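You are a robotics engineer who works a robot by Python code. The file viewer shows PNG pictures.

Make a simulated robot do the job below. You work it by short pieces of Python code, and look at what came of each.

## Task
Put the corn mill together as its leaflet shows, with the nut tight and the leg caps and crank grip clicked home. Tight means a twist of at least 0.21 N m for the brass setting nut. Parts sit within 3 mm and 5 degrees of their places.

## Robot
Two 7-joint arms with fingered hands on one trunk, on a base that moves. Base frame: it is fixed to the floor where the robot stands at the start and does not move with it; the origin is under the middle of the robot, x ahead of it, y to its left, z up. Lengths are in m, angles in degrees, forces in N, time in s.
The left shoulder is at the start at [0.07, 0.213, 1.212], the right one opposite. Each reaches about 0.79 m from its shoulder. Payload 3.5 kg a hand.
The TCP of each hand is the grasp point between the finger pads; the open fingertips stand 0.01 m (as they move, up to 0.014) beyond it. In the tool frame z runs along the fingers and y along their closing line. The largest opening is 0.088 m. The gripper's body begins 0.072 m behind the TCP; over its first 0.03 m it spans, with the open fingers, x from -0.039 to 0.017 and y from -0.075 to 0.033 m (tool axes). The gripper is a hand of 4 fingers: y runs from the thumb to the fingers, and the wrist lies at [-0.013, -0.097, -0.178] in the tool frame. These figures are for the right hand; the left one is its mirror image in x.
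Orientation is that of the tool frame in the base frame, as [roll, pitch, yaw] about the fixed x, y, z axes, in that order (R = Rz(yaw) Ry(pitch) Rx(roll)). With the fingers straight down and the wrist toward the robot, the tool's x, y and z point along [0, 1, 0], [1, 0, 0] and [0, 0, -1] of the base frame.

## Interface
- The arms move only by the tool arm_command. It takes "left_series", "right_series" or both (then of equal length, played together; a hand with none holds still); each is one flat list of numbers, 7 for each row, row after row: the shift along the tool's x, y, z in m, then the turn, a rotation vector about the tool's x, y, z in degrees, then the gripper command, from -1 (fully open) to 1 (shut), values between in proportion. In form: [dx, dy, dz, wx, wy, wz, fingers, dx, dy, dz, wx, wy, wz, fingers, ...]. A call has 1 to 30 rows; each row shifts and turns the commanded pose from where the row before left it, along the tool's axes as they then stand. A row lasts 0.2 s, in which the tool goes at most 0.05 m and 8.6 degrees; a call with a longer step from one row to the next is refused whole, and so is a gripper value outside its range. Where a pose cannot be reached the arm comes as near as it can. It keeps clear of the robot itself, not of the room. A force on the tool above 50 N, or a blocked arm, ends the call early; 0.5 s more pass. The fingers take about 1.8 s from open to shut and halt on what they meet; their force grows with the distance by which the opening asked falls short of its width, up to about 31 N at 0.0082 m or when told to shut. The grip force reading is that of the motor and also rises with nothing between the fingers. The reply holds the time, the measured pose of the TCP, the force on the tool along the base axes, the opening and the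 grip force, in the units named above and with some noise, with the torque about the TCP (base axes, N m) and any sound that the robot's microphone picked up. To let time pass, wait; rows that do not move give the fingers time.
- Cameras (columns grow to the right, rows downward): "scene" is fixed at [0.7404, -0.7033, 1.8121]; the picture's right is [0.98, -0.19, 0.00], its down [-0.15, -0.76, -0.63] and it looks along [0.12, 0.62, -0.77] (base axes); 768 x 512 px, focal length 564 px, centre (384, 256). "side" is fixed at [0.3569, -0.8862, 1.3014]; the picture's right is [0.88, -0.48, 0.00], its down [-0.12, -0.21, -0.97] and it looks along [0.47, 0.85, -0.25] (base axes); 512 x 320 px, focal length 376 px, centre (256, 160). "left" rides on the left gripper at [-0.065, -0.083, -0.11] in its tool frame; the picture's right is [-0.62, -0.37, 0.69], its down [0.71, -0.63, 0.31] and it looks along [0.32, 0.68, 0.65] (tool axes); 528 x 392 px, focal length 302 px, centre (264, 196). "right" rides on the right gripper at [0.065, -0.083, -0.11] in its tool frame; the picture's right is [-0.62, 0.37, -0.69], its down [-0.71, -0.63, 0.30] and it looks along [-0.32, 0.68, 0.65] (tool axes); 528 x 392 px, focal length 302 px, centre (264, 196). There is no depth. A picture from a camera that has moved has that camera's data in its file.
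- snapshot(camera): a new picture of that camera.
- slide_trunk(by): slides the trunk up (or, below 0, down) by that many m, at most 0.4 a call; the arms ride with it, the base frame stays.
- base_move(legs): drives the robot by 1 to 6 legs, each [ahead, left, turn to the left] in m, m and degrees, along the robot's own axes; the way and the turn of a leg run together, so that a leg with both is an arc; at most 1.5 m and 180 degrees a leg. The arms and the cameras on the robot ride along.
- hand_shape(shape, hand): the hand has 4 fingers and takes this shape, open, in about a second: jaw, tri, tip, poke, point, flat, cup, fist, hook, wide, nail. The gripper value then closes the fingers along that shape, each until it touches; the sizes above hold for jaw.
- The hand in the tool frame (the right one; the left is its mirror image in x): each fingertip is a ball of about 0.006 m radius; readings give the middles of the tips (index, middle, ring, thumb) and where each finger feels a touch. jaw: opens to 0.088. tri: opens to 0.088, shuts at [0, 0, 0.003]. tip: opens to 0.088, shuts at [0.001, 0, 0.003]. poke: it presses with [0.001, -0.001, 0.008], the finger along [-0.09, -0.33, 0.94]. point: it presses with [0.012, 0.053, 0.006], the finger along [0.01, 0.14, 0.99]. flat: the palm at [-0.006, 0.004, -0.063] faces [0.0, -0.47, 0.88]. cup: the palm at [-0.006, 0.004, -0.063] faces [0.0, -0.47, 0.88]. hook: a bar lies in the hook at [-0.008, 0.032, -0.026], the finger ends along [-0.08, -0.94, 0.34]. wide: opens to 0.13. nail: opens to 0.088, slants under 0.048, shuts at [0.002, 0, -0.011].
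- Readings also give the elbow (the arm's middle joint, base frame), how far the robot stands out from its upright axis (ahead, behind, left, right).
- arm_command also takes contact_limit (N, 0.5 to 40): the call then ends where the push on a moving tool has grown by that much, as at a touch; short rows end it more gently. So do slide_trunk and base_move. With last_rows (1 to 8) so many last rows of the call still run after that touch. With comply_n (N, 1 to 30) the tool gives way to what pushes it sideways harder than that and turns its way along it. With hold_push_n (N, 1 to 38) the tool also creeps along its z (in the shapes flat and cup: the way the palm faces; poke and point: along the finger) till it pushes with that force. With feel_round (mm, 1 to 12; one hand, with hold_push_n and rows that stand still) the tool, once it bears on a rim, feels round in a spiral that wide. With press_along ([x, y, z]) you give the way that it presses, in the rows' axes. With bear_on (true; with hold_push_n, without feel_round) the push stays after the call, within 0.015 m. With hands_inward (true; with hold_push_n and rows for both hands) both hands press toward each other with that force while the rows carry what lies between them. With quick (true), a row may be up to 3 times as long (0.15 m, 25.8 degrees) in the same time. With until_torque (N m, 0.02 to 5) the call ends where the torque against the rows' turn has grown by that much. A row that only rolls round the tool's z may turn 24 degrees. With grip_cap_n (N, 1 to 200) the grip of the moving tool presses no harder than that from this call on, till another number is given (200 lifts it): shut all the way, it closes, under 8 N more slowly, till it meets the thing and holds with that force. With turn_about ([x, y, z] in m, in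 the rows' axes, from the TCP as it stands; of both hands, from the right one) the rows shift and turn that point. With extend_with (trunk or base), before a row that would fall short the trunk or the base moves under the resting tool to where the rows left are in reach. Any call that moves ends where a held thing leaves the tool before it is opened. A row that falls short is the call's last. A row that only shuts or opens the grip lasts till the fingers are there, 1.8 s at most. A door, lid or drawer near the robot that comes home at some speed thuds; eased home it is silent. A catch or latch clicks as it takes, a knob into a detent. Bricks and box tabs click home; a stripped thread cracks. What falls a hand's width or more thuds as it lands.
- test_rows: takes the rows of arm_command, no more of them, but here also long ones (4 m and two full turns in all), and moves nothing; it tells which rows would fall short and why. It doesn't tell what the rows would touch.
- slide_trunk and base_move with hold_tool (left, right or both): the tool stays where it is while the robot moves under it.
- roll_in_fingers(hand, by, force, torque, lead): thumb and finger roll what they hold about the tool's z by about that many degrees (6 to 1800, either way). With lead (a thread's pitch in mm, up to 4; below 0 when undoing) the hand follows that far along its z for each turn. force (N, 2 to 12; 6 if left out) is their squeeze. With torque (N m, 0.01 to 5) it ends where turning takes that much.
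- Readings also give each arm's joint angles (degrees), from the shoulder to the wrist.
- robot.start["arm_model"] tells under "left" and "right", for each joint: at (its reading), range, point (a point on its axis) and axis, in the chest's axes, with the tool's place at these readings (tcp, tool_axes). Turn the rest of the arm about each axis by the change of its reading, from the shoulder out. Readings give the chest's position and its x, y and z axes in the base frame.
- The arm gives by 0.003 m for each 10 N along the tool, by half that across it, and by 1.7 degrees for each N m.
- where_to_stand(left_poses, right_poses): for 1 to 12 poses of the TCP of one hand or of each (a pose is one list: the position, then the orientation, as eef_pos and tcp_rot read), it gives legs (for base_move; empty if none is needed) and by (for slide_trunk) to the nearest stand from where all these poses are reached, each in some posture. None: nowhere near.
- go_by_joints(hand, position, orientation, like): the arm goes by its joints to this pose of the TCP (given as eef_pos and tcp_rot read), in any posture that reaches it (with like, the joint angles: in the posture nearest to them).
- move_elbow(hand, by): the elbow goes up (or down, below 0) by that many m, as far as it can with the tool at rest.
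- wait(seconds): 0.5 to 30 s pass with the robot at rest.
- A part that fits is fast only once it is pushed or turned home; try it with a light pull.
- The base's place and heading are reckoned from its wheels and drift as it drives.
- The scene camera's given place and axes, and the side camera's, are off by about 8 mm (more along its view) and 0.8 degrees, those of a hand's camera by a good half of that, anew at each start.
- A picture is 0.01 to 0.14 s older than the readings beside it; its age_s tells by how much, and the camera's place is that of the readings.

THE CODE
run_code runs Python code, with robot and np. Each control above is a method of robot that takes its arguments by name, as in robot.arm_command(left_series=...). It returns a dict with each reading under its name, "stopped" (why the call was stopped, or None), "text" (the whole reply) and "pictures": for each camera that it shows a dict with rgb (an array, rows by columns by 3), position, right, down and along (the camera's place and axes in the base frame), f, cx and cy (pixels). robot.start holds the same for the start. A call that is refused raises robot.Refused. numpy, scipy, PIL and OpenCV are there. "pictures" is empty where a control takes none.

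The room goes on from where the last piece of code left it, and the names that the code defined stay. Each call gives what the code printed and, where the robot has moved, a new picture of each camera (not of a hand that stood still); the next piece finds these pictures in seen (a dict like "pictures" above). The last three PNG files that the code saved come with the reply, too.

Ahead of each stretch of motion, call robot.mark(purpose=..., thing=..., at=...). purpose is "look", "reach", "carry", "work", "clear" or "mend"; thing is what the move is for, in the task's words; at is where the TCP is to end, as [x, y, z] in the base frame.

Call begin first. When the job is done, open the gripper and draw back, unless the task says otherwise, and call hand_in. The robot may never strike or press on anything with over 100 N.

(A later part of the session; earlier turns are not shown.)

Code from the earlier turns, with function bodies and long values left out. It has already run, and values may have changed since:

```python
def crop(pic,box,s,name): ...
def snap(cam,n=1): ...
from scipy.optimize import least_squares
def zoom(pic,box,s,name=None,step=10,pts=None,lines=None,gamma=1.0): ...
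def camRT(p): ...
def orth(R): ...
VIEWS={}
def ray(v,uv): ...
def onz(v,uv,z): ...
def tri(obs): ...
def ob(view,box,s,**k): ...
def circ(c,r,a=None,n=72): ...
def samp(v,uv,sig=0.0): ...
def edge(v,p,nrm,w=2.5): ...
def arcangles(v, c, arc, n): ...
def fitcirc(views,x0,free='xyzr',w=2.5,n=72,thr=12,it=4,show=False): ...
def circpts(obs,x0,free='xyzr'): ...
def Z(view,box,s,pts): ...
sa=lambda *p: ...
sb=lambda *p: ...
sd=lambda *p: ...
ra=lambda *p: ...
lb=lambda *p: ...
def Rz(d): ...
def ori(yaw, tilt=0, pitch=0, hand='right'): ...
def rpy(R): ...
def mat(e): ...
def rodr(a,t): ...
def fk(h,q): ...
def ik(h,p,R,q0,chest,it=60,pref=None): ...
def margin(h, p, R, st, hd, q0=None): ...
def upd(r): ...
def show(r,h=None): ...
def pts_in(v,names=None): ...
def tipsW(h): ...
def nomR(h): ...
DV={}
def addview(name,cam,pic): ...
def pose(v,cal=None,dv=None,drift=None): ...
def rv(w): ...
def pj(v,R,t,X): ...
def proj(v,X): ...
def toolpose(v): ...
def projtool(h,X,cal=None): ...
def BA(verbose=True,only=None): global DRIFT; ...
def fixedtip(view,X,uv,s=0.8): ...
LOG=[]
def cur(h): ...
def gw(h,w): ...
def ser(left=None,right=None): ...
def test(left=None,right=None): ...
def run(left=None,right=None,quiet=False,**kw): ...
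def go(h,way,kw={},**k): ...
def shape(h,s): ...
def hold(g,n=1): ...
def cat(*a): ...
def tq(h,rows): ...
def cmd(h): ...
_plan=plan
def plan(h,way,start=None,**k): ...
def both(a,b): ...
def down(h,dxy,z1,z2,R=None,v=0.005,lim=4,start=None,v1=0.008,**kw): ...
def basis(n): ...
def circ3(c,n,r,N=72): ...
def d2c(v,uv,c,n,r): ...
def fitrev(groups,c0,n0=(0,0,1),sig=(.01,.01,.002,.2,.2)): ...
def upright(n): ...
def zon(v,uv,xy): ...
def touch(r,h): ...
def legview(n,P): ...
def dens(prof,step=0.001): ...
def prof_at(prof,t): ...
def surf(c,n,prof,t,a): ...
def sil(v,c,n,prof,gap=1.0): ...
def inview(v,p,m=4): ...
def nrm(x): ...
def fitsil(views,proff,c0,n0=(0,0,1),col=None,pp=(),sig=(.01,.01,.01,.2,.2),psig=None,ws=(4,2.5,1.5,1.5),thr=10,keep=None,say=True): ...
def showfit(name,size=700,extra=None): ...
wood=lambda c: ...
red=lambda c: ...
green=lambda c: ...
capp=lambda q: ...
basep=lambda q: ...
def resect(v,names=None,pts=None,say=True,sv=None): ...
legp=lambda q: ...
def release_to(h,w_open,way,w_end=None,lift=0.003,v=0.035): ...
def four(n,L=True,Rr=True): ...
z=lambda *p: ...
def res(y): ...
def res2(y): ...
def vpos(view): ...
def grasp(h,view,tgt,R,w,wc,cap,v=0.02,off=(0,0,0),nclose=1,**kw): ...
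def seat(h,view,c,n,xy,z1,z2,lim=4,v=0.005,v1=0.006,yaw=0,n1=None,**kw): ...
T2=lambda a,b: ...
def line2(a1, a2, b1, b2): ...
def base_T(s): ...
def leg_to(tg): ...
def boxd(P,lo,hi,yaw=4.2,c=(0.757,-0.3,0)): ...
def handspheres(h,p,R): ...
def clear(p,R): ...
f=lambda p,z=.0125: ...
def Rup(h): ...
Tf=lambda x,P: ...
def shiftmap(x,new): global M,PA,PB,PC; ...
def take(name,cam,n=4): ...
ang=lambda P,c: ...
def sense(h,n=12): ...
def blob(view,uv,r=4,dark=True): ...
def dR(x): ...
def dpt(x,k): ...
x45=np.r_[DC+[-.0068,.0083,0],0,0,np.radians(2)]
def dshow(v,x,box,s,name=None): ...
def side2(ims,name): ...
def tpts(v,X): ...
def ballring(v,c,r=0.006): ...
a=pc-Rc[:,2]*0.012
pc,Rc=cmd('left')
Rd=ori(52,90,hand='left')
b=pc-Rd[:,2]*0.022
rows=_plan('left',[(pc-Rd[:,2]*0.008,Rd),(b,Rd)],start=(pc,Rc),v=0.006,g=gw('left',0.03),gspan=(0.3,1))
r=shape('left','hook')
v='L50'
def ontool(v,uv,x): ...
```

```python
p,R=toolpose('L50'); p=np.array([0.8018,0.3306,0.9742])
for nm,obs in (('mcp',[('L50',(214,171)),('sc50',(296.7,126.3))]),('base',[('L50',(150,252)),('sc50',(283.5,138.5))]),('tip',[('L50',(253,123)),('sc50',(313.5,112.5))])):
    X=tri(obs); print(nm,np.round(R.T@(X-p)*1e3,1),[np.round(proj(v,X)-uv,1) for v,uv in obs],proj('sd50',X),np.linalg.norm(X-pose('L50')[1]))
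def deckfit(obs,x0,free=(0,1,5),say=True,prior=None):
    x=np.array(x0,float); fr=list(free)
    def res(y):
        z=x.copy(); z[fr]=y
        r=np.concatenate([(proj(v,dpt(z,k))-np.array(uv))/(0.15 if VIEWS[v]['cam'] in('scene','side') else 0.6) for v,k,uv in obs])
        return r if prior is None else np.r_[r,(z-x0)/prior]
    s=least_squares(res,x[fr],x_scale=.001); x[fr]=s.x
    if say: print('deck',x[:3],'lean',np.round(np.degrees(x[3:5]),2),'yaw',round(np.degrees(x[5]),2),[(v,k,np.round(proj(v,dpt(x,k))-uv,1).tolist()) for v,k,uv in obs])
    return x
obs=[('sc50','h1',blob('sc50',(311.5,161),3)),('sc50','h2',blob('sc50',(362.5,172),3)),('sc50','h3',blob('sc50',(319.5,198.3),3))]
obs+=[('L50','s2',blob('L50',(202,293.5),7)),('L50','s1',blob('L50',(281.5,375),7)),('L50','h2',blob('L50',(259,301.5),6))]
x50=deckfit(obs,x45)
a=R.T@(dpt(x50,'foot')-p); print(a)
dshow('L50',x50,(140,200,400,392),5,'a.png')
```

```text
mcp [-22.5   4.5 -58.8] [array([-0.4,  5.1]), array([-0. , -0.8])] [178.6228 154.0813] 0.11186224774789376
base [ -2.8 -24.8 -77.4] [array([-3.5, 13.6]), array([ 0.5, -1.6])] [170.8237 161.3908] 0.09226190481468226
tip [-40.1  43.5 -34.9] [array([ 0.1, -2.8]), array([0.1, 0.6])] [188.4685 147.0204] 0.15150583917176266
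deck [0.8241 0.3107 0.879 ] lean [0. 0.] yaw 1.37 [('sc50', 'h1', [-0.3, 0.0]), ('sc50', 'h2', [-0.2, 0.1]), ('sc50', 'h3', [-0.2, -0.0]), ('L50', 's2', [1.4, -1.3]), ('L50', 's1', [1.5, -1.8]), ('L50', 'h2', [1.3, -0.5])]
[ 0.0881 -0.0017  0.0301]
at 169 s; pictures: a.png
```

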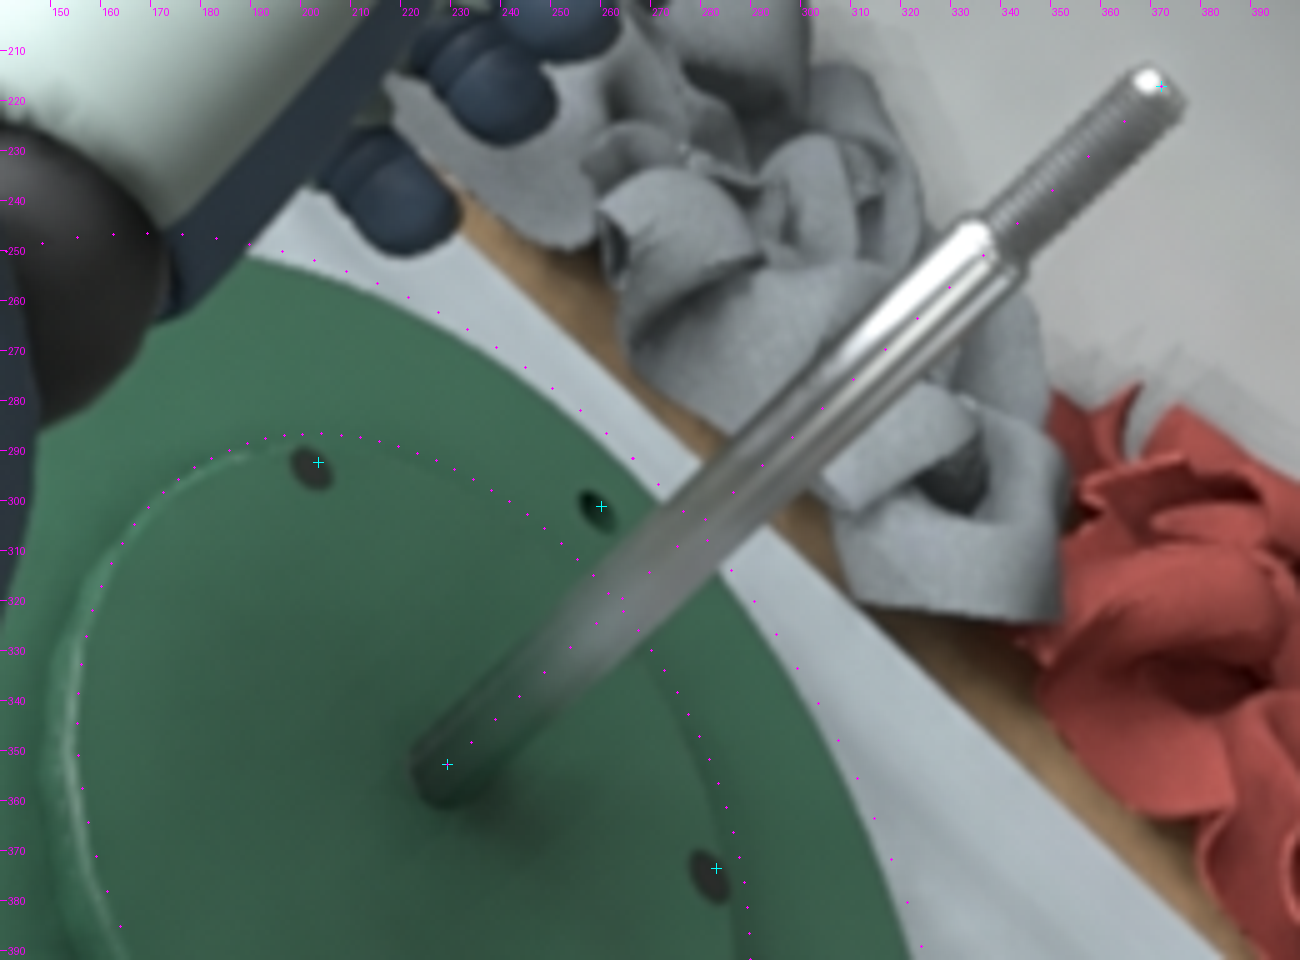

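```python
for l in LOG:
    for h in('left','right'):
        t=l.get(h+'_touch')
        if t and any(x is not None for x in t):
            tp=np.array(l[h+'_fingertips'])
            print(l['t'],h[0],l[h+'_shape'],'w',l[h+'_width'],'g',l[h+'_finger_force'],'tips',[np.round(tp[i]*1e3,1).tolist() for i in(0,1,3)],'off',[None if t[i] is None else np.round((np.array(t[i])-tp[i])*1e3,1).tolist() for i in(0,1,3)])
```

```text
10.6 l tri w 0.0514 g 13.7 tips [[-7.1, 29.5, 2.4], [7.0, 31.9, 3.2], [0.0, -33.7, 2.9]] off [[0.2, -3.3, 1.0], [-0.9, -5.1, 0.1], [-0.2, 3.3, 0.0]]
14.3 l tri w 0.0509 g 14.3 tips [[-7.1, 29.5, 2.4], [6.8, 31.3, 2.7], [0.0, -33.7, 2.9]] off [[0.4, -3.8, 1.0], [-1.0, -3.7, 0.5], [-1.3, 3.2, 0.2]]
16.0 l tri w 0.0513 g 14.3 tips [[-7.5, 30.0, 4.3], [6.8, 31.3, 2.7], [-0.7, -34.1, 2.7]] off [[-0.1, -3.1, -0.6], [-0.7, -4.7, 0.8], [0.1, 3.6, 0.2]]
17.4 l tri w 0.0502 g 14.1 tips [[-8.2, 29.3, 4.0], [6.8, 31.3, 2.7], [0.6, -33.6, 2.5]] off [[0.6, -3.2, -0.3], [-0.3, -4.2, 0.7], [-1.4, 4.7, -0.3]]
19.1 l tri w 0.0502 g 14.2 tips [[-8.2, 29.3, 4.0], [6.8, 31.3, 2.7], [1.1, -34.1, 1.7]] off [[1.0, -3.8, -0.2], [-0.4, -4.5, -0.2], [-1.2, 4.3, 0.8]]
27.5 r tri w 0.0498 g 20.0 tips [[7.5, 28.8, 2.5], [-6.8, 28.8, 2.5], [0.2, -33.9, 2.9]] off [[-0.8, -2.5, 0.0], [1.3, -2.8, 0.5], [0.9, 3.9, -0.2]]
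30.2 r tri w 0.0496 g 19.7 tips [[7.6, 28.6, 3.1], [-6.8, 28.8, 2.5], [0.2, -33.9, 2.9]] off [[-0.1, -2.2, 0.4], [0.8, -3.7, 0.7], [1.4, 4.1, -0.4]]
31.8 r tri w 0.0496 g 20.0 tips [[7.6, 28.6, 3.1], [-6.8, 28.8, 2.5], [0.5, -33.3, 2.7]] off [[-0.6, -2.1, -0.2], [1.8, -2.9, 0.5], [0.0, 3.4, 0.5]]
40.4 l tri w 0.0143 g 19.5 tips [[-7.8, 12.8, 4.4], [7.3, 12.0, 2.5], [0.3, -13.2, 2.2]] off [[1.9, -2.7, -0.8], [-2.4, -1.4, 0.8], [-0.2, 3.2, -0.4]]
43.7 l tri w 0.0139 g 19.9 tips [[-8.6, 12.4, 3.3], [7.3, 12.0, 2.5], [-0.5, -14.4, 2.2]] off [[0.9, -2.4, -0.1], [-2.4, -2.1, 0.2], [-0.6, 4.6, -0.2]]
46.0 l tri w 0.0142 g 25.3 tips [[-5.2, 12.4, 2.5], [6.7, 11.8, 2.9], [-3.1, -14.3, 2.0]] off [[0.9, -1.9, 0.1], [-1.4, -1.7, 2.3], [-0.7, 4.2, -0.3]]
46.9 l tri w 0.0129 g 28.5 tips [[-10.2, 11.7, 3.2], [6.3, 12.4, 2.6], [-3.1, -14.3, 2.0]] off [[0.8, -3.5, -0.9], [-3.1, -2.2, 1.5], [1.3, 4.0, -0.2]]
54.4 l tri w 0.0177 g 19.3 tips [[-8.4, 11.9, 2.9], [8.3, 13.3, 3.3], [-0.1, -15.0, 1.1]] off [[3.0, -1.8, 0.1], [-2.2, -3.3, -1.8], [-0.2, 3.5, 1.2]]
58.1 l tri w 0.0124 g 20.5 tips [[-7.9, 3.8, -0.2], [7.2, 17.2, 4.4], [-0.6, -8.6, 0.5]] off [None, [1.3, -3.5, -0.9], [3.3, 2.7, 0.9]]
68.6 l tri w 0.0197 g 10.1 tips [[-6.7, 13.7, 3.0], [7.6, 13.1, 3.0], [-1.5, -15.0, 1.8]] off [[2.0, -3.5, -0.5], [-0.8, -1.6, 0.1], [1.6, 3.9, 0.7]]
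69.9 l tri w 0.018 g 6.8 tips [[-7.9, 13.0, 3.2], [7.3, 14.6, 2.9], [0.7, -14.2, 2.5]] off [[3.4, -3.0, -0.5], [-1.1, -4.6, 0.2], [-0.3, 3.5, -1.5]]
72.4 l tri w 0.0159 g 2.6 tips [[-7.2, 13.9, 3.2], [8.4, 13.9, 3.9], [1.4, -16.1, 3.0]] off [[2.5, -3.2, 0.2], [-2.7, -3.4, -1.4], [-0.3, 5.4, -0.7]]
73.3 l tri w 0.0153 g 6.4 tips [[-7.2, 13.9, 3.2], [7.3, 13.0, 3.8], [-0.3, -16.0, 2.9]] off [[1.9, -5.2, 0.7], [-1.8, -3.0, 0.0], [-0.8, 4.5, -0.6]]
74.3 l tri w 0.0156 g 6.9 tips [[-7.2, 13.9, 3.2], [6.7, 14.5, 3.1], [0.0, -16.2, 1.9]] off [[2.1, -4.5, 0.4], [-0.8, -4.8, 1.0], [-0.2, 5.4, 0.0]]
76.9 l tri w 0.0152 g 7.9 tips [[-8.2, 12.4, 3.5], [7.8, 13.3, 4.0], [0.0, -16.2, 1.9]] off [[1.8, -3.0, -0.9], [-1.2, -3.3, -1.0], [-0.6, 5.3, 0.0]]
105.3 l tri w 0.015 g 6.8 tips [[-6.3, 11.8, 3.8], [7.5, 12.1, 3.4], [0.0, -16.8, 3.1]] off [[-1.0, -3.8, 0.8], [1.4, -3.5, 2.5], [1.0, 4.9, -2.0]]
108.1 l tri w 0.015 g 5.9 tips [[-7.1, 10.9, 2.8], [8.4, 11.0, 2.4], [-0.3, -15.5, 1.3]] off [[0.5, -2.6, 1.8], [-1.2, -4.6, -0.8], [1.2, 3.5, 0.8]]
114.7 l tri w 0.0151 g 8.8 tips [[-7.2, 13.2, 4.1], [7.7, 12.9, 2.7], [-0.3, -15.5, 2.9]] off [[0.3, -3.9, -1.4], [-0.8, -4.6, 0.4], [-0.3, 3.0, -0.6]]
116.3 l tri w 0.0142 g 9.0 tips [[-7.6, 12.1, 3.7], [6.7, 12.4, 3.3], [-0.1, -15.7, 1.8]] off [[0.3, -4.4, -1.4], [0.1, -4.3, 0.7], [-0.4, 3.6, -0.7]]
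133.0 l tri w 0.0136 g 9.0 tips [[-7.6, 12.1, 3.7], [7.6, 10.7, 3.2], [-1.8, -16.5, 2.4]] off [[-0.4, -4.3, -1.7], [-0.7, -1.8, -0.5], [0.8, 3.0, -0.4]]
138.1 l tri w 0.0135 g 8.9 tips [[-7.6, 12.1, 3.7], [6.3, 12.3, 3.9], [-0.4, -16.1, 2.8]] off [[-0.3, -3.7, -1.2], [0.7, -4.8, -1.4], [-0.4, 3.6, -0.7]]
138.8 l tri w 0.0135 g 9.1 tips [[-7.6, 12.1, 3.7], [6.3, 12.3, 3.9], [-0.4, -16.1, 2.8]] off [[-0.9, -3.7, -0.7], [0.6, -4.3, -0.7], [-0.4, 3.1, -1.1]]
141.3 l tri w 0.0137 g 8.9 tips [[-7.6, 12.1, 3.7], [6.3, 12.3, 3.9], [-0.9, -15.1, 2.6]] off [[-1.0, -4.2, -0.3], [0.3, -4.2, -1.0], [-0.5, 1.8, -0.5]]
150.3 l tri w 0.0043 g 10.5 tips [[-7.3, 5.2, 3.2], [7.3, 5.0, 3.2], [0.5, -11.8, 2.6]] off [[-0.1, -4.6, 0.6], [-0.8, -3.8, 1.3], [-0.7, 3.6, 2.0]]
153.9 l tri w 0.0043 g 15.5 tips [[-6.4, 5.7, 2.9], [9.6, 9.2, 3.2], [0.2, -8.1, 1.6]] off [[1.1, -1.4, -2.2], [-0.8, -3.9, -1.3], [0.5, 3.8, 0.5]]
155.7 l tri w 0.0024 g 17.7 tips [[-6.4, 1.7, 1.7], [8.6, 2.8, 0.9], [-0.2, 0.2, 0.3]] off [[-1.2, 4.6, -14.2], None, [1.5, 1.1, -3.4]]
162.3 l tri w 0.0062 g 10.0 tips [[-8.3, 8.1, 3.3], [6.6, 7.6, 3.3], [0.5, -10.1, 2.0]] off [[1.0, -3.7, 0.2], [0.1, -3.5, -0.6], [-1.2, 4.0, 0.4]]
164.9 l tri w 0.004 g 20.8 tips [[-6.6, 1.8, 1.0], [10.9, 5.1, 2.1], [0.7, -1.8, -0.5]] off [None, [4.7, -2.5, 6.4], None]
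at 169 s; pictures: none, as the robot has not moved
```

```python
robot.mark(purpose='mend',thing='deck plate',at=cmd('left')[0].tolist())
r=run(left=hold(1.0,1),grip_cap_n=200); touch(r,'left')
four('51',Rr=False)
v='L51'; zoom(VIEWS[v],(100,130,300,310),5,'a.png',step=20,lines=[ballring(v,c) for c in VIEWS[v]['tips']])
side2([zoom(VIEWS['sd51'],(150,135,210,180),13,step=5),zoom(VIEWS['sc51'],(275,100,335,155),12,step=5)],'b.png')
```

```text
t 171.1 stopped None
  > left joints allow a turn about the tool's z of: [50.0, -170.0]
  left [0.8015, 0.3305, 0.9752] [-132.5, 89.8, -170.6] F [0.4, 0.5, -0.5] T [0.03, 0.0, -0.02] w 0.0023 g 30.4 q [75.2, 56.9, 29.0, 83.3, -74.4, 26.4, -1.8] el [0.4702, 0.4051, 1.1774]
   cam-tcp [0.8024 0.331  0.9723] [-151.04   89.78  170.82]
[[-0.0066, 0.0023, -0.0435], [0.0088, 0.0032, -0.0418], [0.0227, 0.0, -0.0452], [-0.0361, 0.0426, -0.0362]] []
at 171 s; pictures: scene, left, side, a.png, b.png
```

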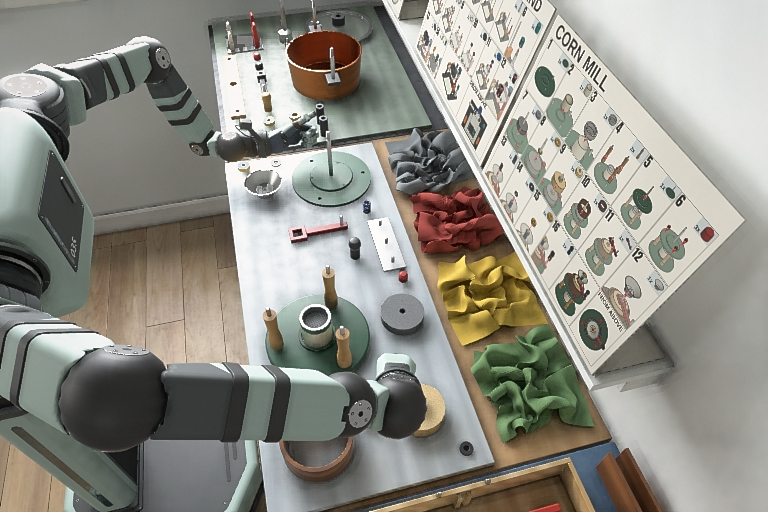

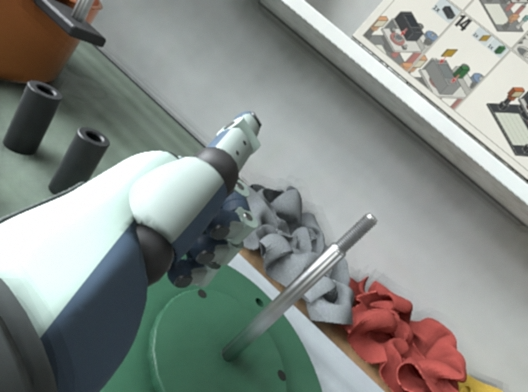

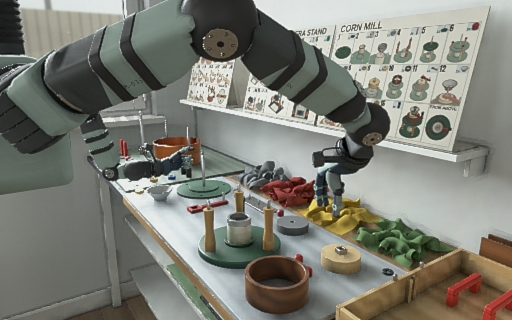

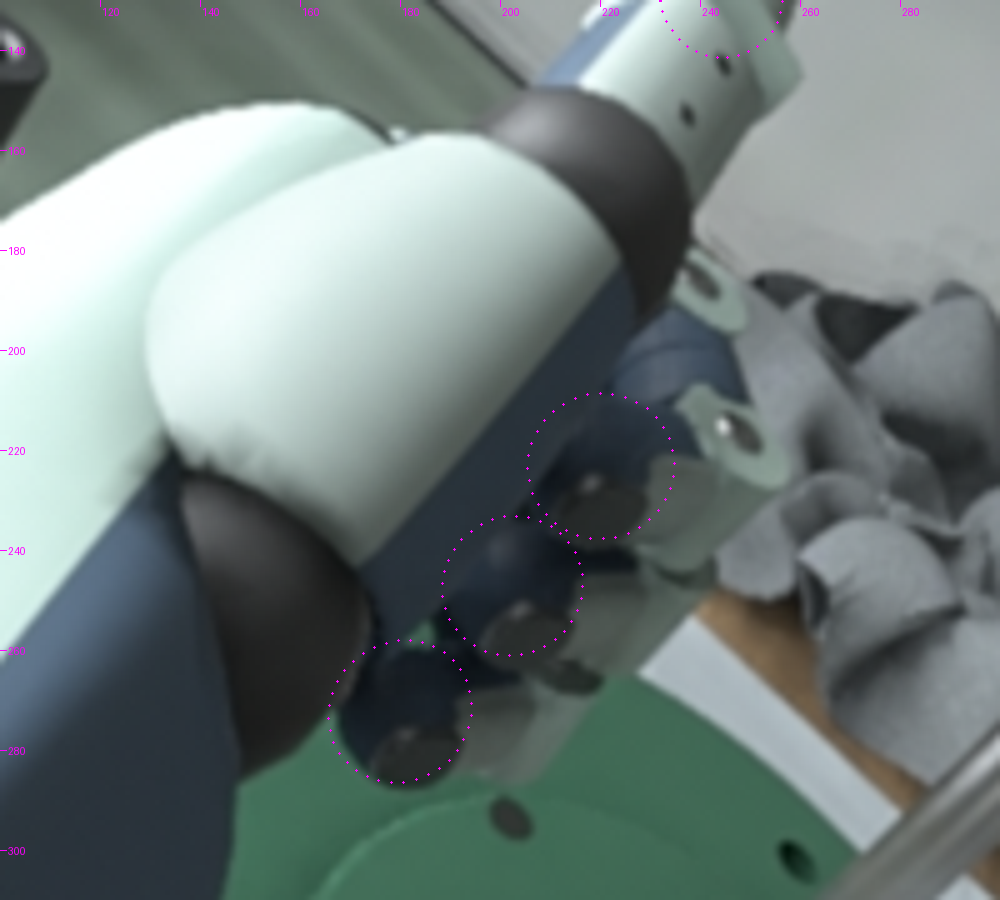

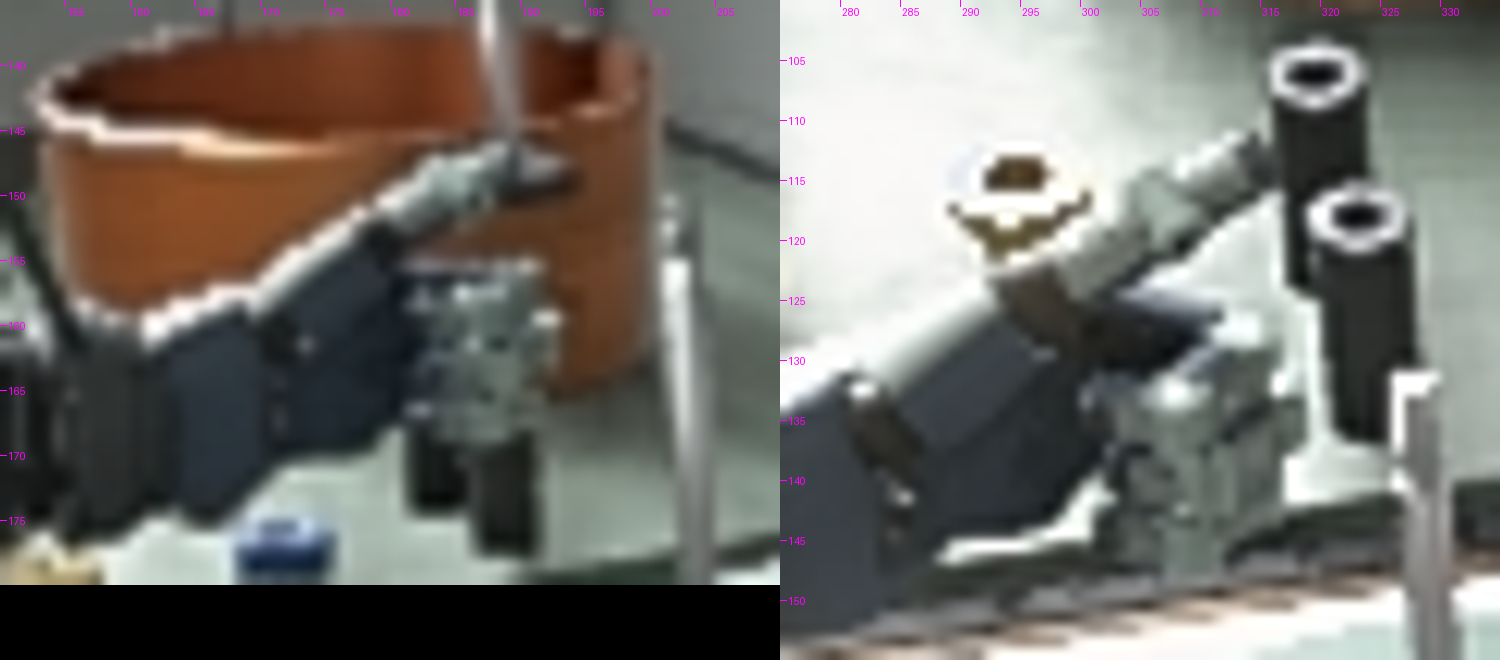

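```python
Rd=ori(52,90,hand='left'); rod=np.r_[x50[:2],0.972]; tg=rod-Rd@np.array([0,-0.001,0.0026])
robot.mark(purpose='mend',thing='deck plate',at=tg.tolist())
shape('left','tri')
pc,Rc=cmd('left')
rows=_plan('left',[(tg,Rd)],start=(pc,Rc),v=0.008,g=gw('left',0.018),gspan=(0,1))
r=run(left=rows,grip_cap_n=11); touch(r,'left')
four('52',Rr=False)
v='L52'; L=[ballring(v,c) for c in VIEWS[v]['tips'][[0,1,3]]]
L+=[tpts(v,[[x,-0.001+dy,0.0026+dz] for x in np.linspace(-.045,0,30)]) for dy,dz in((-.0041,.0029),(.0041,-.0029),(0,0))]
zoom(VIEWS[v],(235,180,360,305),8,'a.png',lines=L)
p,R=toolpose(v); a=R.T@(dpt(x50,'foot')-p); d=R.T@dR(x50)[:,2]; print('rod in tool at x=0',a-d*a[0]/d[0],'dir',d)
```

```text
left tri 0.0791 [[-0.0071, 0.0471, 0.0031], [0.0078, 0.042, 0.0033], [0.0212, -0.0048, -0.0486], [-0.0051, -0.0445, 0.0028]]
t 173.9 stopped None
  > left joints allow a turn about the tool's z of: [50.0, -170.0]
  left [0.8227, 0.3136, 0.9723] [-132.5, 89.8, -170.6] F [-0.4, 0.4, 0.0] T [0.02, -0.02, 0.01] w 0.0201 g 4.4 q [75.0, 53.5, 30.7, 81.6, -72.2, 28.9, -1.0] el [0.4856, 0.395, 1.1735]
   cam-tcp [0.8222 0.3145 0.9725] [-106.42   89.78 -144.48]
[[-0.007, 0.0139, 0.0032], [0.0077, 0.0156, 0.0028], [0.0213, -0.0058, -0.0469], [0.0003, -0.0161, 0.0012]] []
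rod in tool at x=0 [ 0.     -0.0018  0.0038] dir [-1.     -0.0037 -0.0011]
at 174 s; pictures: scene, left, side, a.png
```

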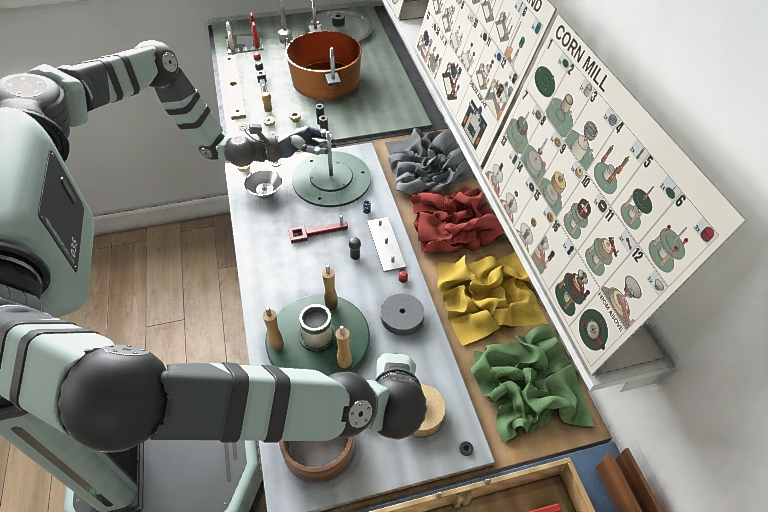

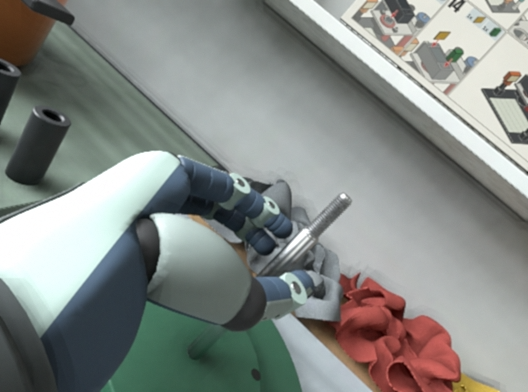

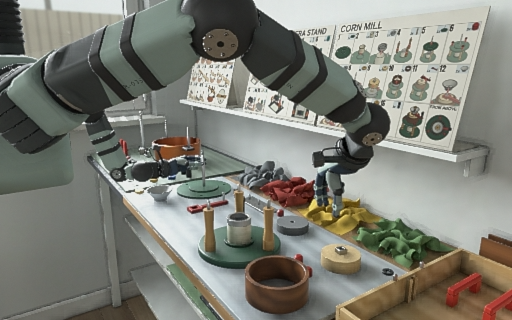

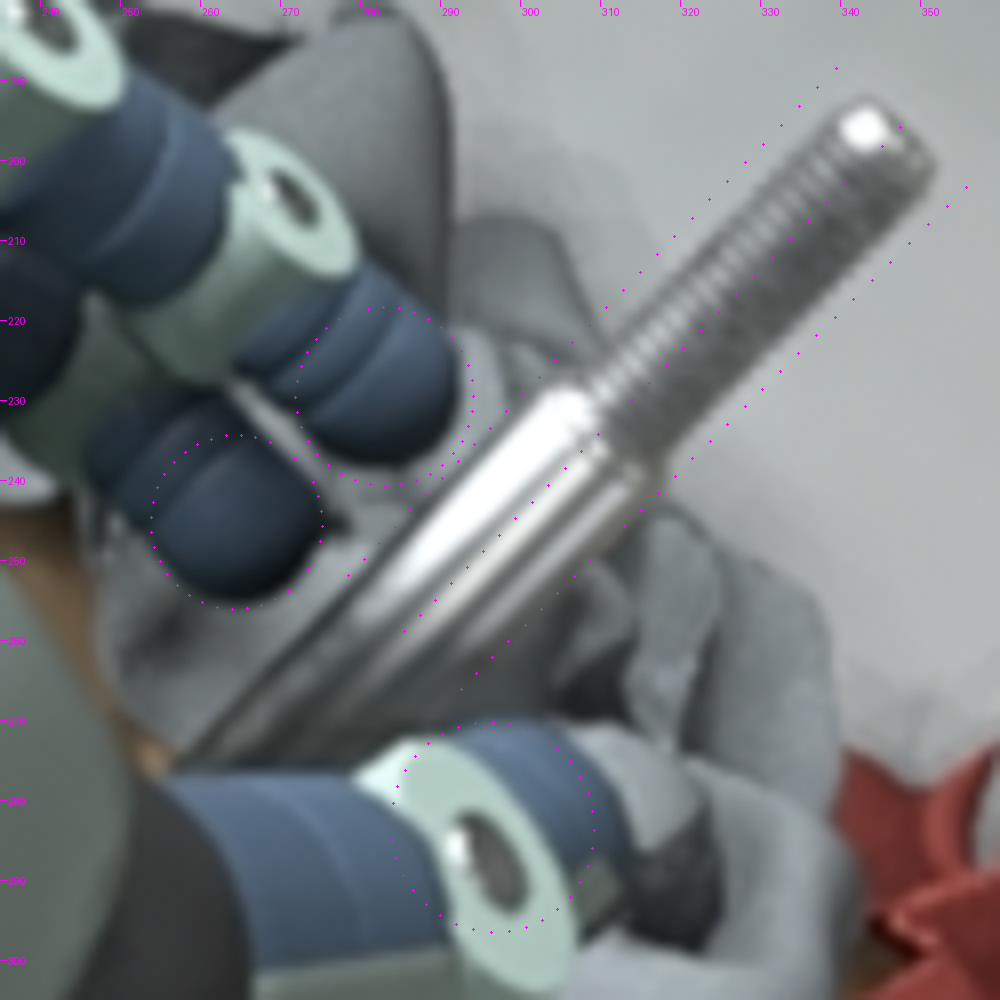

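```python
import cv2,time
def gray(a): return cv2.GaussianBlur(a.astype(np.float32).mean(2),(0,0),0.8)
def track(ref,img,box,mar=14):
    T=gray(ref)[box[1]:box[3],box[0]:box[2]]; I=gray(img)[box[1]-mar:box[3]+mar,box[0]-mar:box[2]+mar]
    m=cv2.matchTemplate(I,T,cv2.TM_CCOEFF_NORMED); y,x=np.unravel_index(m.argmax(),m.shape)
    sx=sy=0
    if 0<x<m.shape[1]-1: sx=.5*(m[y,x-1]-m[y,x+1])/(m[y,x-1]-2*m[y,x]+m[y,x+1])
    if 0<y<m.shape[0]-1: sy=.5*(m[y-1,x]-m[y+1,x])/(m[y-1,x]-2*m[y,x]+m[y+1,x])
    return np.array([x+sx-mar,y+sy-mar]),m.max()
robot.mark(purpose='reach',thing='deck plate',at=tg.tolist())
r=run(left=hold(1.0,3),grip_cap_n=11); touch(r,'left'); print(r.get('left_mean force'))
ref=r['pictures']['left']['rgb'] if 'left' in r['pictures'] else robot.snapshot(camera='left')['pictures']['left']['rgb']
BOX=(322,186,356,218); ua=np.array([-.707,.707]); up=np.array([.707,.707]); FR=[ref]
pc,Rc=cmd('left'); robot.mark(purpose='carry',thing='deck plate',at=(pc+[0,0,.007]).tolist())
r=run(left=_plan('left',[(pc+[0,0,.007],Rc)],start=(pc,Rc),n=3,ease=False),quiet=True); HIST=[]
for i in range(6):
    img=robot.snapshot(camera='left')['pictures']['left']['rgb']; FR.append(img); d,q=track(ref,img,BOX)
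    HIST.append((r['t'],d@ua*.47,d@up*.47)); print(r['t'],r['stopped'],'down mm %.2f side mm %.2f q %.2f'%(d@ua*.47,d@up*.47,q),r.get('left_mean force'),r['left_wrist_force'],r['left_finger_force'],r['left_touch'] if 'left_touch' in r else None)
    if abs(d@up*.47)>1.3 or d@ua*.47>4.5 or r['stopped']: break
    if i<5: r=upd(robot.wait(seconds=0.5))
if abs(HIST[-1][2]-HIST[0][2])>0.3 or HIST[-1][1]-HIST[0][1]>0.5 or len(HIST)<6:
    p2,R2=cmd('left'); dz=max(0.001,0.007-HIST[-1][1]*1e-3); robot.mark(purpose='mend',thing='deck plate',at=(p2-[0,0,dz]).tolist())
    r=run(left=_plan('left',[(p2-[0,0,dz],R2)],start=(p2,R2),n=2,ease=False)); touch(r,'left'); print('SET DOWN')
side2([zoom(f,(240,180,360,300),3.3) for f in (FR[0],FR[1],FR[len(FR)//2],FR[-1])],'a.png')
```

```text
t 175.4 stopped None
  > left joints allow a turn about the tool's z of: [50.0, -170.0]
  left [0.8223, 0.314, 0.9723] [-117.9, 89.7, -155.9] F [-0.3, 0.8, 0.0] T [-0.04, -0.04, 0.0] w 0.0063 g 10.5 q [75.0, 53.5, 30.7, 81.6, -72.2, 28.9, -1.0] el [0.4856, 0.395, 1.1735]
   cam-tcp [0.8224 0.3144 0.971 ] [-129.28   89.89 -167.42]
[[-0.0076, 0.0067, 0.0042], [0.0073, 0.007, 0.0017], [0.021, -0.0057, -0.0498], [0.0008, -0.0106, 0.0022]] ['left_touch: [[-0.0074, 0.0035, 0.0044], [0.0069, 0.0024, 0.0031], -, [0.0002, -0.0068, 0.0037]]']
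[0.02, 0.56, 0.13]
176.6 None down mm 4.52 side mm 0.67 q 0.98 None [0.9, 0.7, -7.8] 11.2 [[-0.0073, 0.003, 0.0031], [0.0072, 0.0029, 0.0036], None, [0.0029, -0.0077, 0.0029]]
t 177.2 stopped None
  > left joints allow a turn about the tool's z of: [50.0, -170.0]
  left [0.8232, 0.314, 0.9774] [-104.9, 89.7, -143.0] F [-1.1, -0.4, -2.5] T [0.0, 0.01, 0.0] w 0.0057 g 11.0 q [75.9, 54.1, 30.4, 82.6, -72.0, 28.7, -1.3] el [0.4802, 0.3941, 1.1765]
   cam-tcp [0.8226 0.3157 0.9768] [ -81.96   89.85 -120.09]
[[-0.0066, 0.0061, 0.0034], [0.0073, 0.007, 0.0017], [0.0206, -0.0038, -0.0546], [0.0008, -0.0102, 0.0024]] ['left_touch: [[-0.0073, 0.003, 0.0039], [0.0072, 0.0031, 0.0024], -, [0.0009, -0.0065, 0.0036]]']
SET DOWN
at 177 s; pictures: scene, left, side, a.png
```

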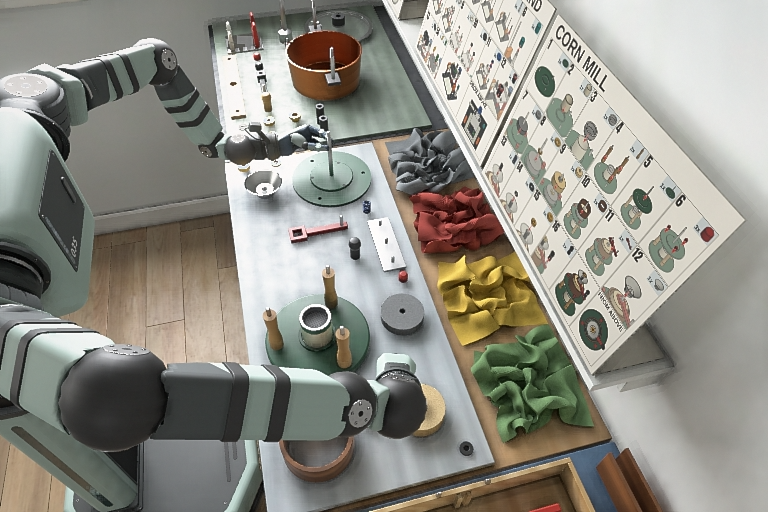

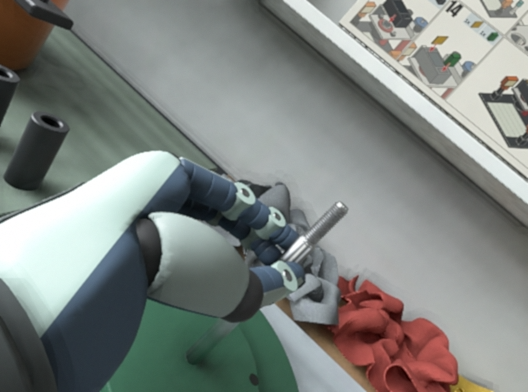

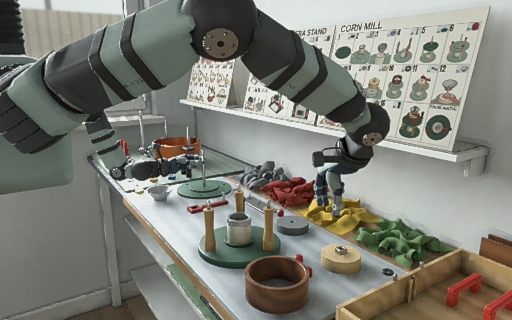

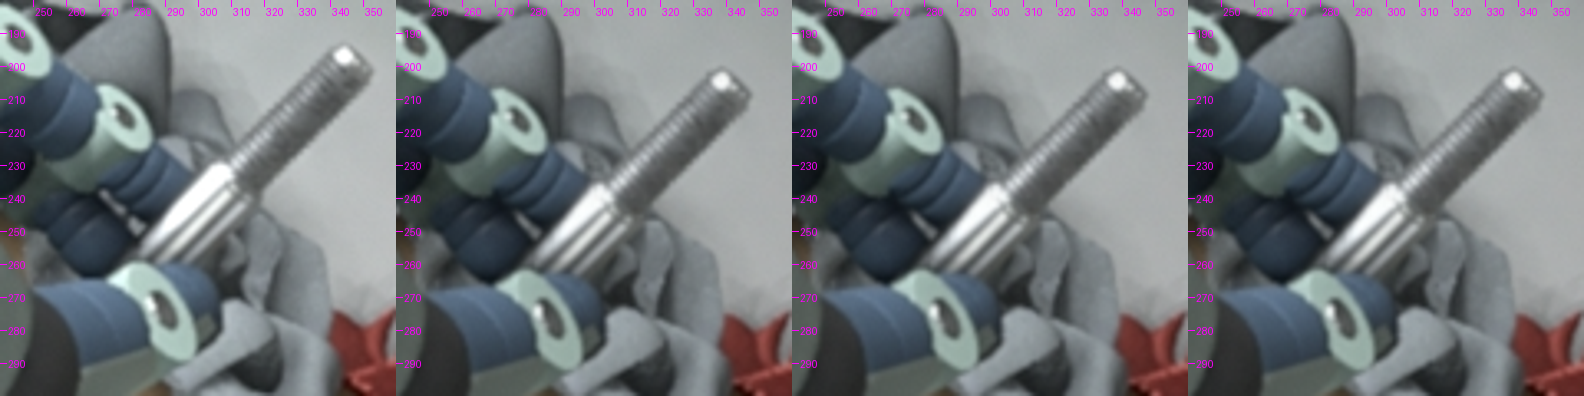

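```python
for i in range(4):
    r=upd(robot.wait(seconds=0.6)); img=robot.snapshot(camera='left')['pictures']['left']['rgb']; d,q=track(ref,img,BOX)
    print(r['t'],'down mm %.2f side mm %.2f q %.2f'%(d@ua*.47,d@up*.47,q),r.get('left_mean force'),r['left_finger_force'],r.get('left_touch'),r['left_fingertips'])
```

```text
177.8 down mm 3.63 side mm 1.00 q 0.99 [-0.75, 0.37, -2.56] 10.9 [[-0.0075, 0.0028, 0.0043], [0.0073, 0.0033, 0.0027], None, [-0.0005, -0.0078, 0.003]] [[-0.0064, 0.007, 0.0042], [0.0073, 0.007, 0.0017], [0.0209, -0.0029, -0.0538], [0.0, -0.0101, 0.0022]]
178.4 down mm 3.57 side mm 0.93 q 0.99 [-0.49, 0.72, -1.98] 10.8 [[-0.007, 0.0034, 0.004], [0.0072, 0.0034, 0.0027], None, [0.0002, -0.0079, 0.0034]] [[-0.0064, 0.007, 0.0042], [0.0073, 0.007, 0.0017], [0.0209, -0.0029, -0.0538], [0.0, -0.0101, 0.0022]]
179.0 down mm 3.56 side mm 0.93 q 0.99 [-0.34, 0.78, -1.51] 11.3 [[-0.0068, 0.0033, 0.0037], [0.0064, 0.0032, 0.0036], None, [-0.0006, -0.0067, 0.0027]] [[-0.0064, 0.007, 0.0042], [0.0073, 0.007, 0.0017], [0.0209, -0.0029, -0.0538], [0.0, -0.0101, 0.0022]]
179.6 down mm 3.55 side mm 0.94 q 0.99 [-0.76, 0.44, -1.66] 11.2 [[-0.0065, 0.0027, 0.0039], [0.0071, 0.0029, 0.0036], None, [0.0, -0.0071, 0.0027]] [[-0.0064, 0.007, 0.0042], [0.0073, 0.007, 0.0017], [0.0209, -0.0029, -0.0538], [0.0, -0.0101, 0.0022]]
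at 180 s; pictures: scene, side
```

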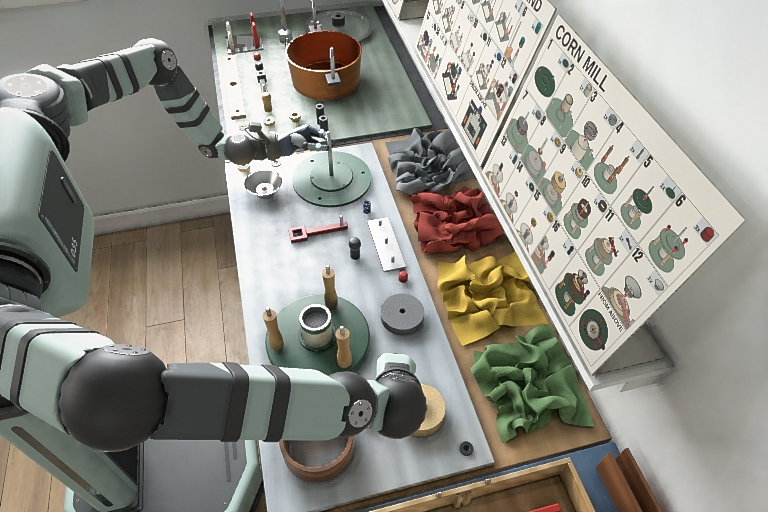

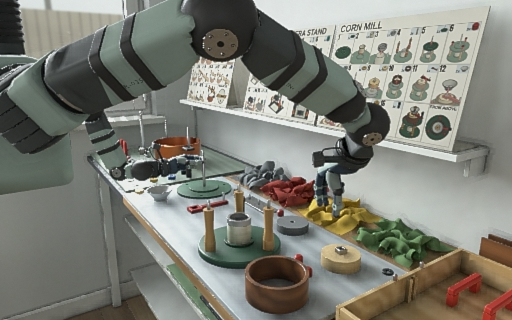

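```python
take('L53','left')
IM={'ev1':VIEWS['L44']['rgb'],'ev2':VIEWS['L47']['rgb'],'ref':FR[0],'load':FR[1],'now':VIEWS['L53']['rgb']}
B={'top':(322,186,356,218),'dip':(266,202,288,226),'thumb':(276,258,300,290),'nail':(294,268,310,286)}
for k,a in IM.items():
    o={}
    for n,b in B.items():
        d,q=track(FR[0],a,b,mar=46 if n=='top' else 8); o[n]=(round(d@ua*.47,2),round(d@up*.47,2),round(float(q),2))
    print(k,o)
# rod axis from the edges of the thread
def rodline(a,p0,p1,w=11):
    g=gray(a); p0=np.array(p0,float);p1=np.array(p1,float); d=(p1-p0)/np.linalg.norm(p1-p0); n=np.array([-d[1],d[0]]); n=n*np.sign(n@up)
    from scipy.ndimage import map_coordinates
    s=np.arange(-w-4,w+4,0.1); out=[]
    for t in np.linspace(0,1,7):
        c=p0+t*(p1-p0); P=c[None,None]+s[:,None,None]*n+np.arange(-2,3)[None,:,None]*d
        pr=map_coordinates(g,[P[...,1]-.5,P[...,0]-.5],order=1).mean(1); gr=np.gradient(pr)
        hi=s[(s>3)][np.argmax(gr[s>3])]; out.append(c+hi*n)
    return np.array(out)
def qof(uv,v='L53'):
    X=ontool(v,uv,-0.03); p,R=toolpose(v); cam=R.T@(pose(v)[1]-p); d=(X-cam)[1:]; d/=np.linalg.norm(d); 
    return cam[1:]+d*( -0.0018-cam[1])/d[0]
for k,(p0,p1) in {'ev2':((322,221),(336,207)),'ref':((326,217),(341,202)),'load':((320,224),(335,209)),'now':((322,223),(337,208))}.items():
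    E=rodline(IM[k],p0,p1); print(k,'z of right edge at y=-1.8',np.round([qof(e)[1]*1e3 for e in E],2))
side2([zoom(IM[k],(250,185,360,300),3.6) for k in('ev1','ev2','ref','now')],'a.png')
```

```text
ev1 {'top': (np.float64(12.68), np.float64(-16.66), 0.6), 'dip': (np.float64(0.36), np.float64(-0.02), 0.83), 'thumb': (np.float64(-1.17), np.float64(-3.26), 0.77), 'nail': (np.float64(-0.88), np.float64(-2.5), 0.87)}
ev2 {'top': (np.float64(4.23), np.float64(-0.54), 0.98), 'dip': (np.float64(-0.69), np.float64(-0.82), 0.96), 'thumb': (np.float64(0.06), np.float64(-0.5), 0.98), 'nail': (np.float64(0.49), np.float64(0.09), 0.93)}
ref {'top': (np.float64(-0.0), np.float64(0.0), 1.0), 'dip': (np.float64(-0.01), np.float64(-0.0), 1.0), 'thumb': (np.float64(0.0), np.float64(-0.0), 1.0), 'nail': (np.float64(-0.02), np.float64(0.0), 1.0)}
load {'top': (np.float64(4.52), np.float64(0.67), 0.98), 'dip': (np.float64(0.57), np.float64(0.27), 0.98), 'thumb': (np.float64(1.68), np.float64(0.0), 0.96), 'nail': (np.float64(2.02), np.float64(-0.13), 0.99)}
now {'top': (np.float64(3.55), np.float64(0.94), 0.99), 'dip': (np.float64(0.42), np.float64(0.3), 0.99), 'thumb': (np.float64(0.17), np.float64(-0.03), 0.98), 'nail': (np.float64(0.28), np.float64(0.04), 0.96)}
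ev2 z of right edge at y=-1.8 [8.44 8.53 8.53 8.26 8.44 8.35 8.43]
ref z of right edge at y=-1.8 [9.32 9.31 9.31 9.39 9.3  9.29 9.28]
load z of right edge at y=-1.8 [10.68 10.49 10.48 10.56 10.28 10.36 10.27]
now z of right edge at y=-1.8 [10.95 10.94 10.93 11.01 10.9  10.98 10.88]
at 180 s; pictures: a.png
```

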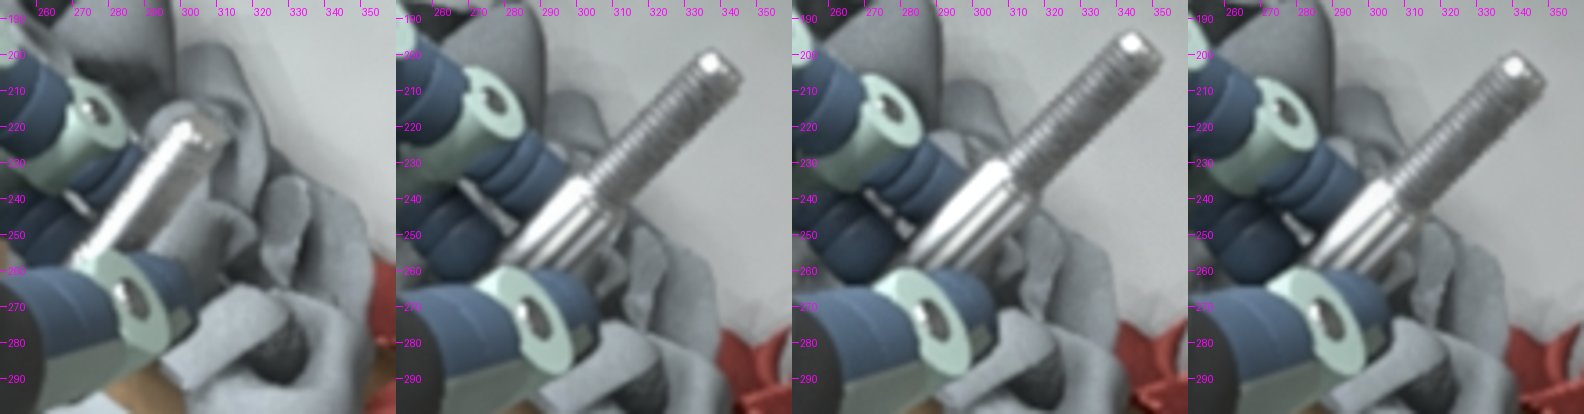

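```python
pc,Rc=cmd('left'); tg=pc+Rc[:,2]*0.0027+Rc[:,1]*(-0.0005); tg[2]=0.967
robot.mark(purpose='mend',thing='deck plate',at=tg.tolist())
g=gw('left',0.016); rows=cat(hold(g,1),_plan('left',[(tg,Rc)],start=(pc,Rc),v=0.005)); rows[:,6]=g
r=run(left=cat(rows,hold(1.0,3)),grip_cap_n=11)
def state(r,tag):
    img=robot.snapshot(camera='left')['pictures']['left']['rgb']; IM[tag]=img; o={}
    for n,b in B.items():
        d,q=track(FR[0],img,b,mar=24 if n=='top' else 8); o[n]=(round(float(d@ua*.47),2),round(float(d@up*.47),2))
    F=r.get('left_mean force') or r['left_wrist_force']; Ft=Rd.T@np.array(F)
    print(tag,r['t'],r['stopped'],'g',r['left_finger_force'],'Ftool',np.round(Ft,2),o,'\n    touch',[None if t is None else np.round(np.array(t)*1e3,1).tolist() for t in (r.get('left_touch') or [])],'tips',np.round(np.array(r['left_fingertips'])[[0,1,3]]*1e3,1).tolist())
    return o,Ft
state(r,'c11')
for cap in (17,24):
    r=run(left=hold(1.0,3),grip_cap_n=cap,quiet=True); o,Ft=state(r,'c%d'%cap)
    if abs(Ft[2])>2.5: break
side2([zoom(IM[k],(240,170,370,300),3.8) for k in('c11','c17','c24') if k in IM],'a.png')
```

```text
t 183.3 stopped None
  > left joints allow a turn about the tool's z of: [40.0, -170.0]
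  left [0.8257, 0.3116, 0.9681] [-136.9, 89.8, -175.0] F [2.5, -0.2, 0.5] T [0.0, 0.0, 0.0] w 0.0035 g 11.0 q [73.9, 52.5, 31.1, 80.2, -72.3, 29.4, -0.4] el [0.4863, 0.3907, 1.169]
   cam-tcp [0.8245 0.3108 0.9654] [-119.27   89.82 -157.37]
c11 183.3 None g 11.0 Ftool [-0.27  0.54  1.81] {'top': (-4.66, -2.84), 'dip': (-0.01, -0.03), 'thumb': (-0.4, -1.32), 'nail': (-0.38, -1.02)} 
    touch [[-6.9, 2.9, 3.5], [7.7, 3.8, 1.8], None, [0.6, -5.5, 1.9]] tips [[-6.4, 7.0, 4.2], [7.8, 7.0, 2.7], [0.5, -9.4, 2.2]]
c17 184.0 None g 16.9 Ftool [-0.27  0.86  3.4 ] {'top': (-4.97, -3.19), 'dip': (0.6, 0.65), 'thumb': (-0.86, -1.72), 'nail': (-0.7, -1.21)} 
    touch [[-7.1, 3.2, 2.3], [6.4, 2.9, 3.1], None, [-0.1, -6.0, 1.1]] tips [[-7.5, 5.4, 4.7], [6.3, 7.4, 2.6], [0.5, -9.4, 2.2]]
at 184 s; pictures: scene, left, side, a.png
```

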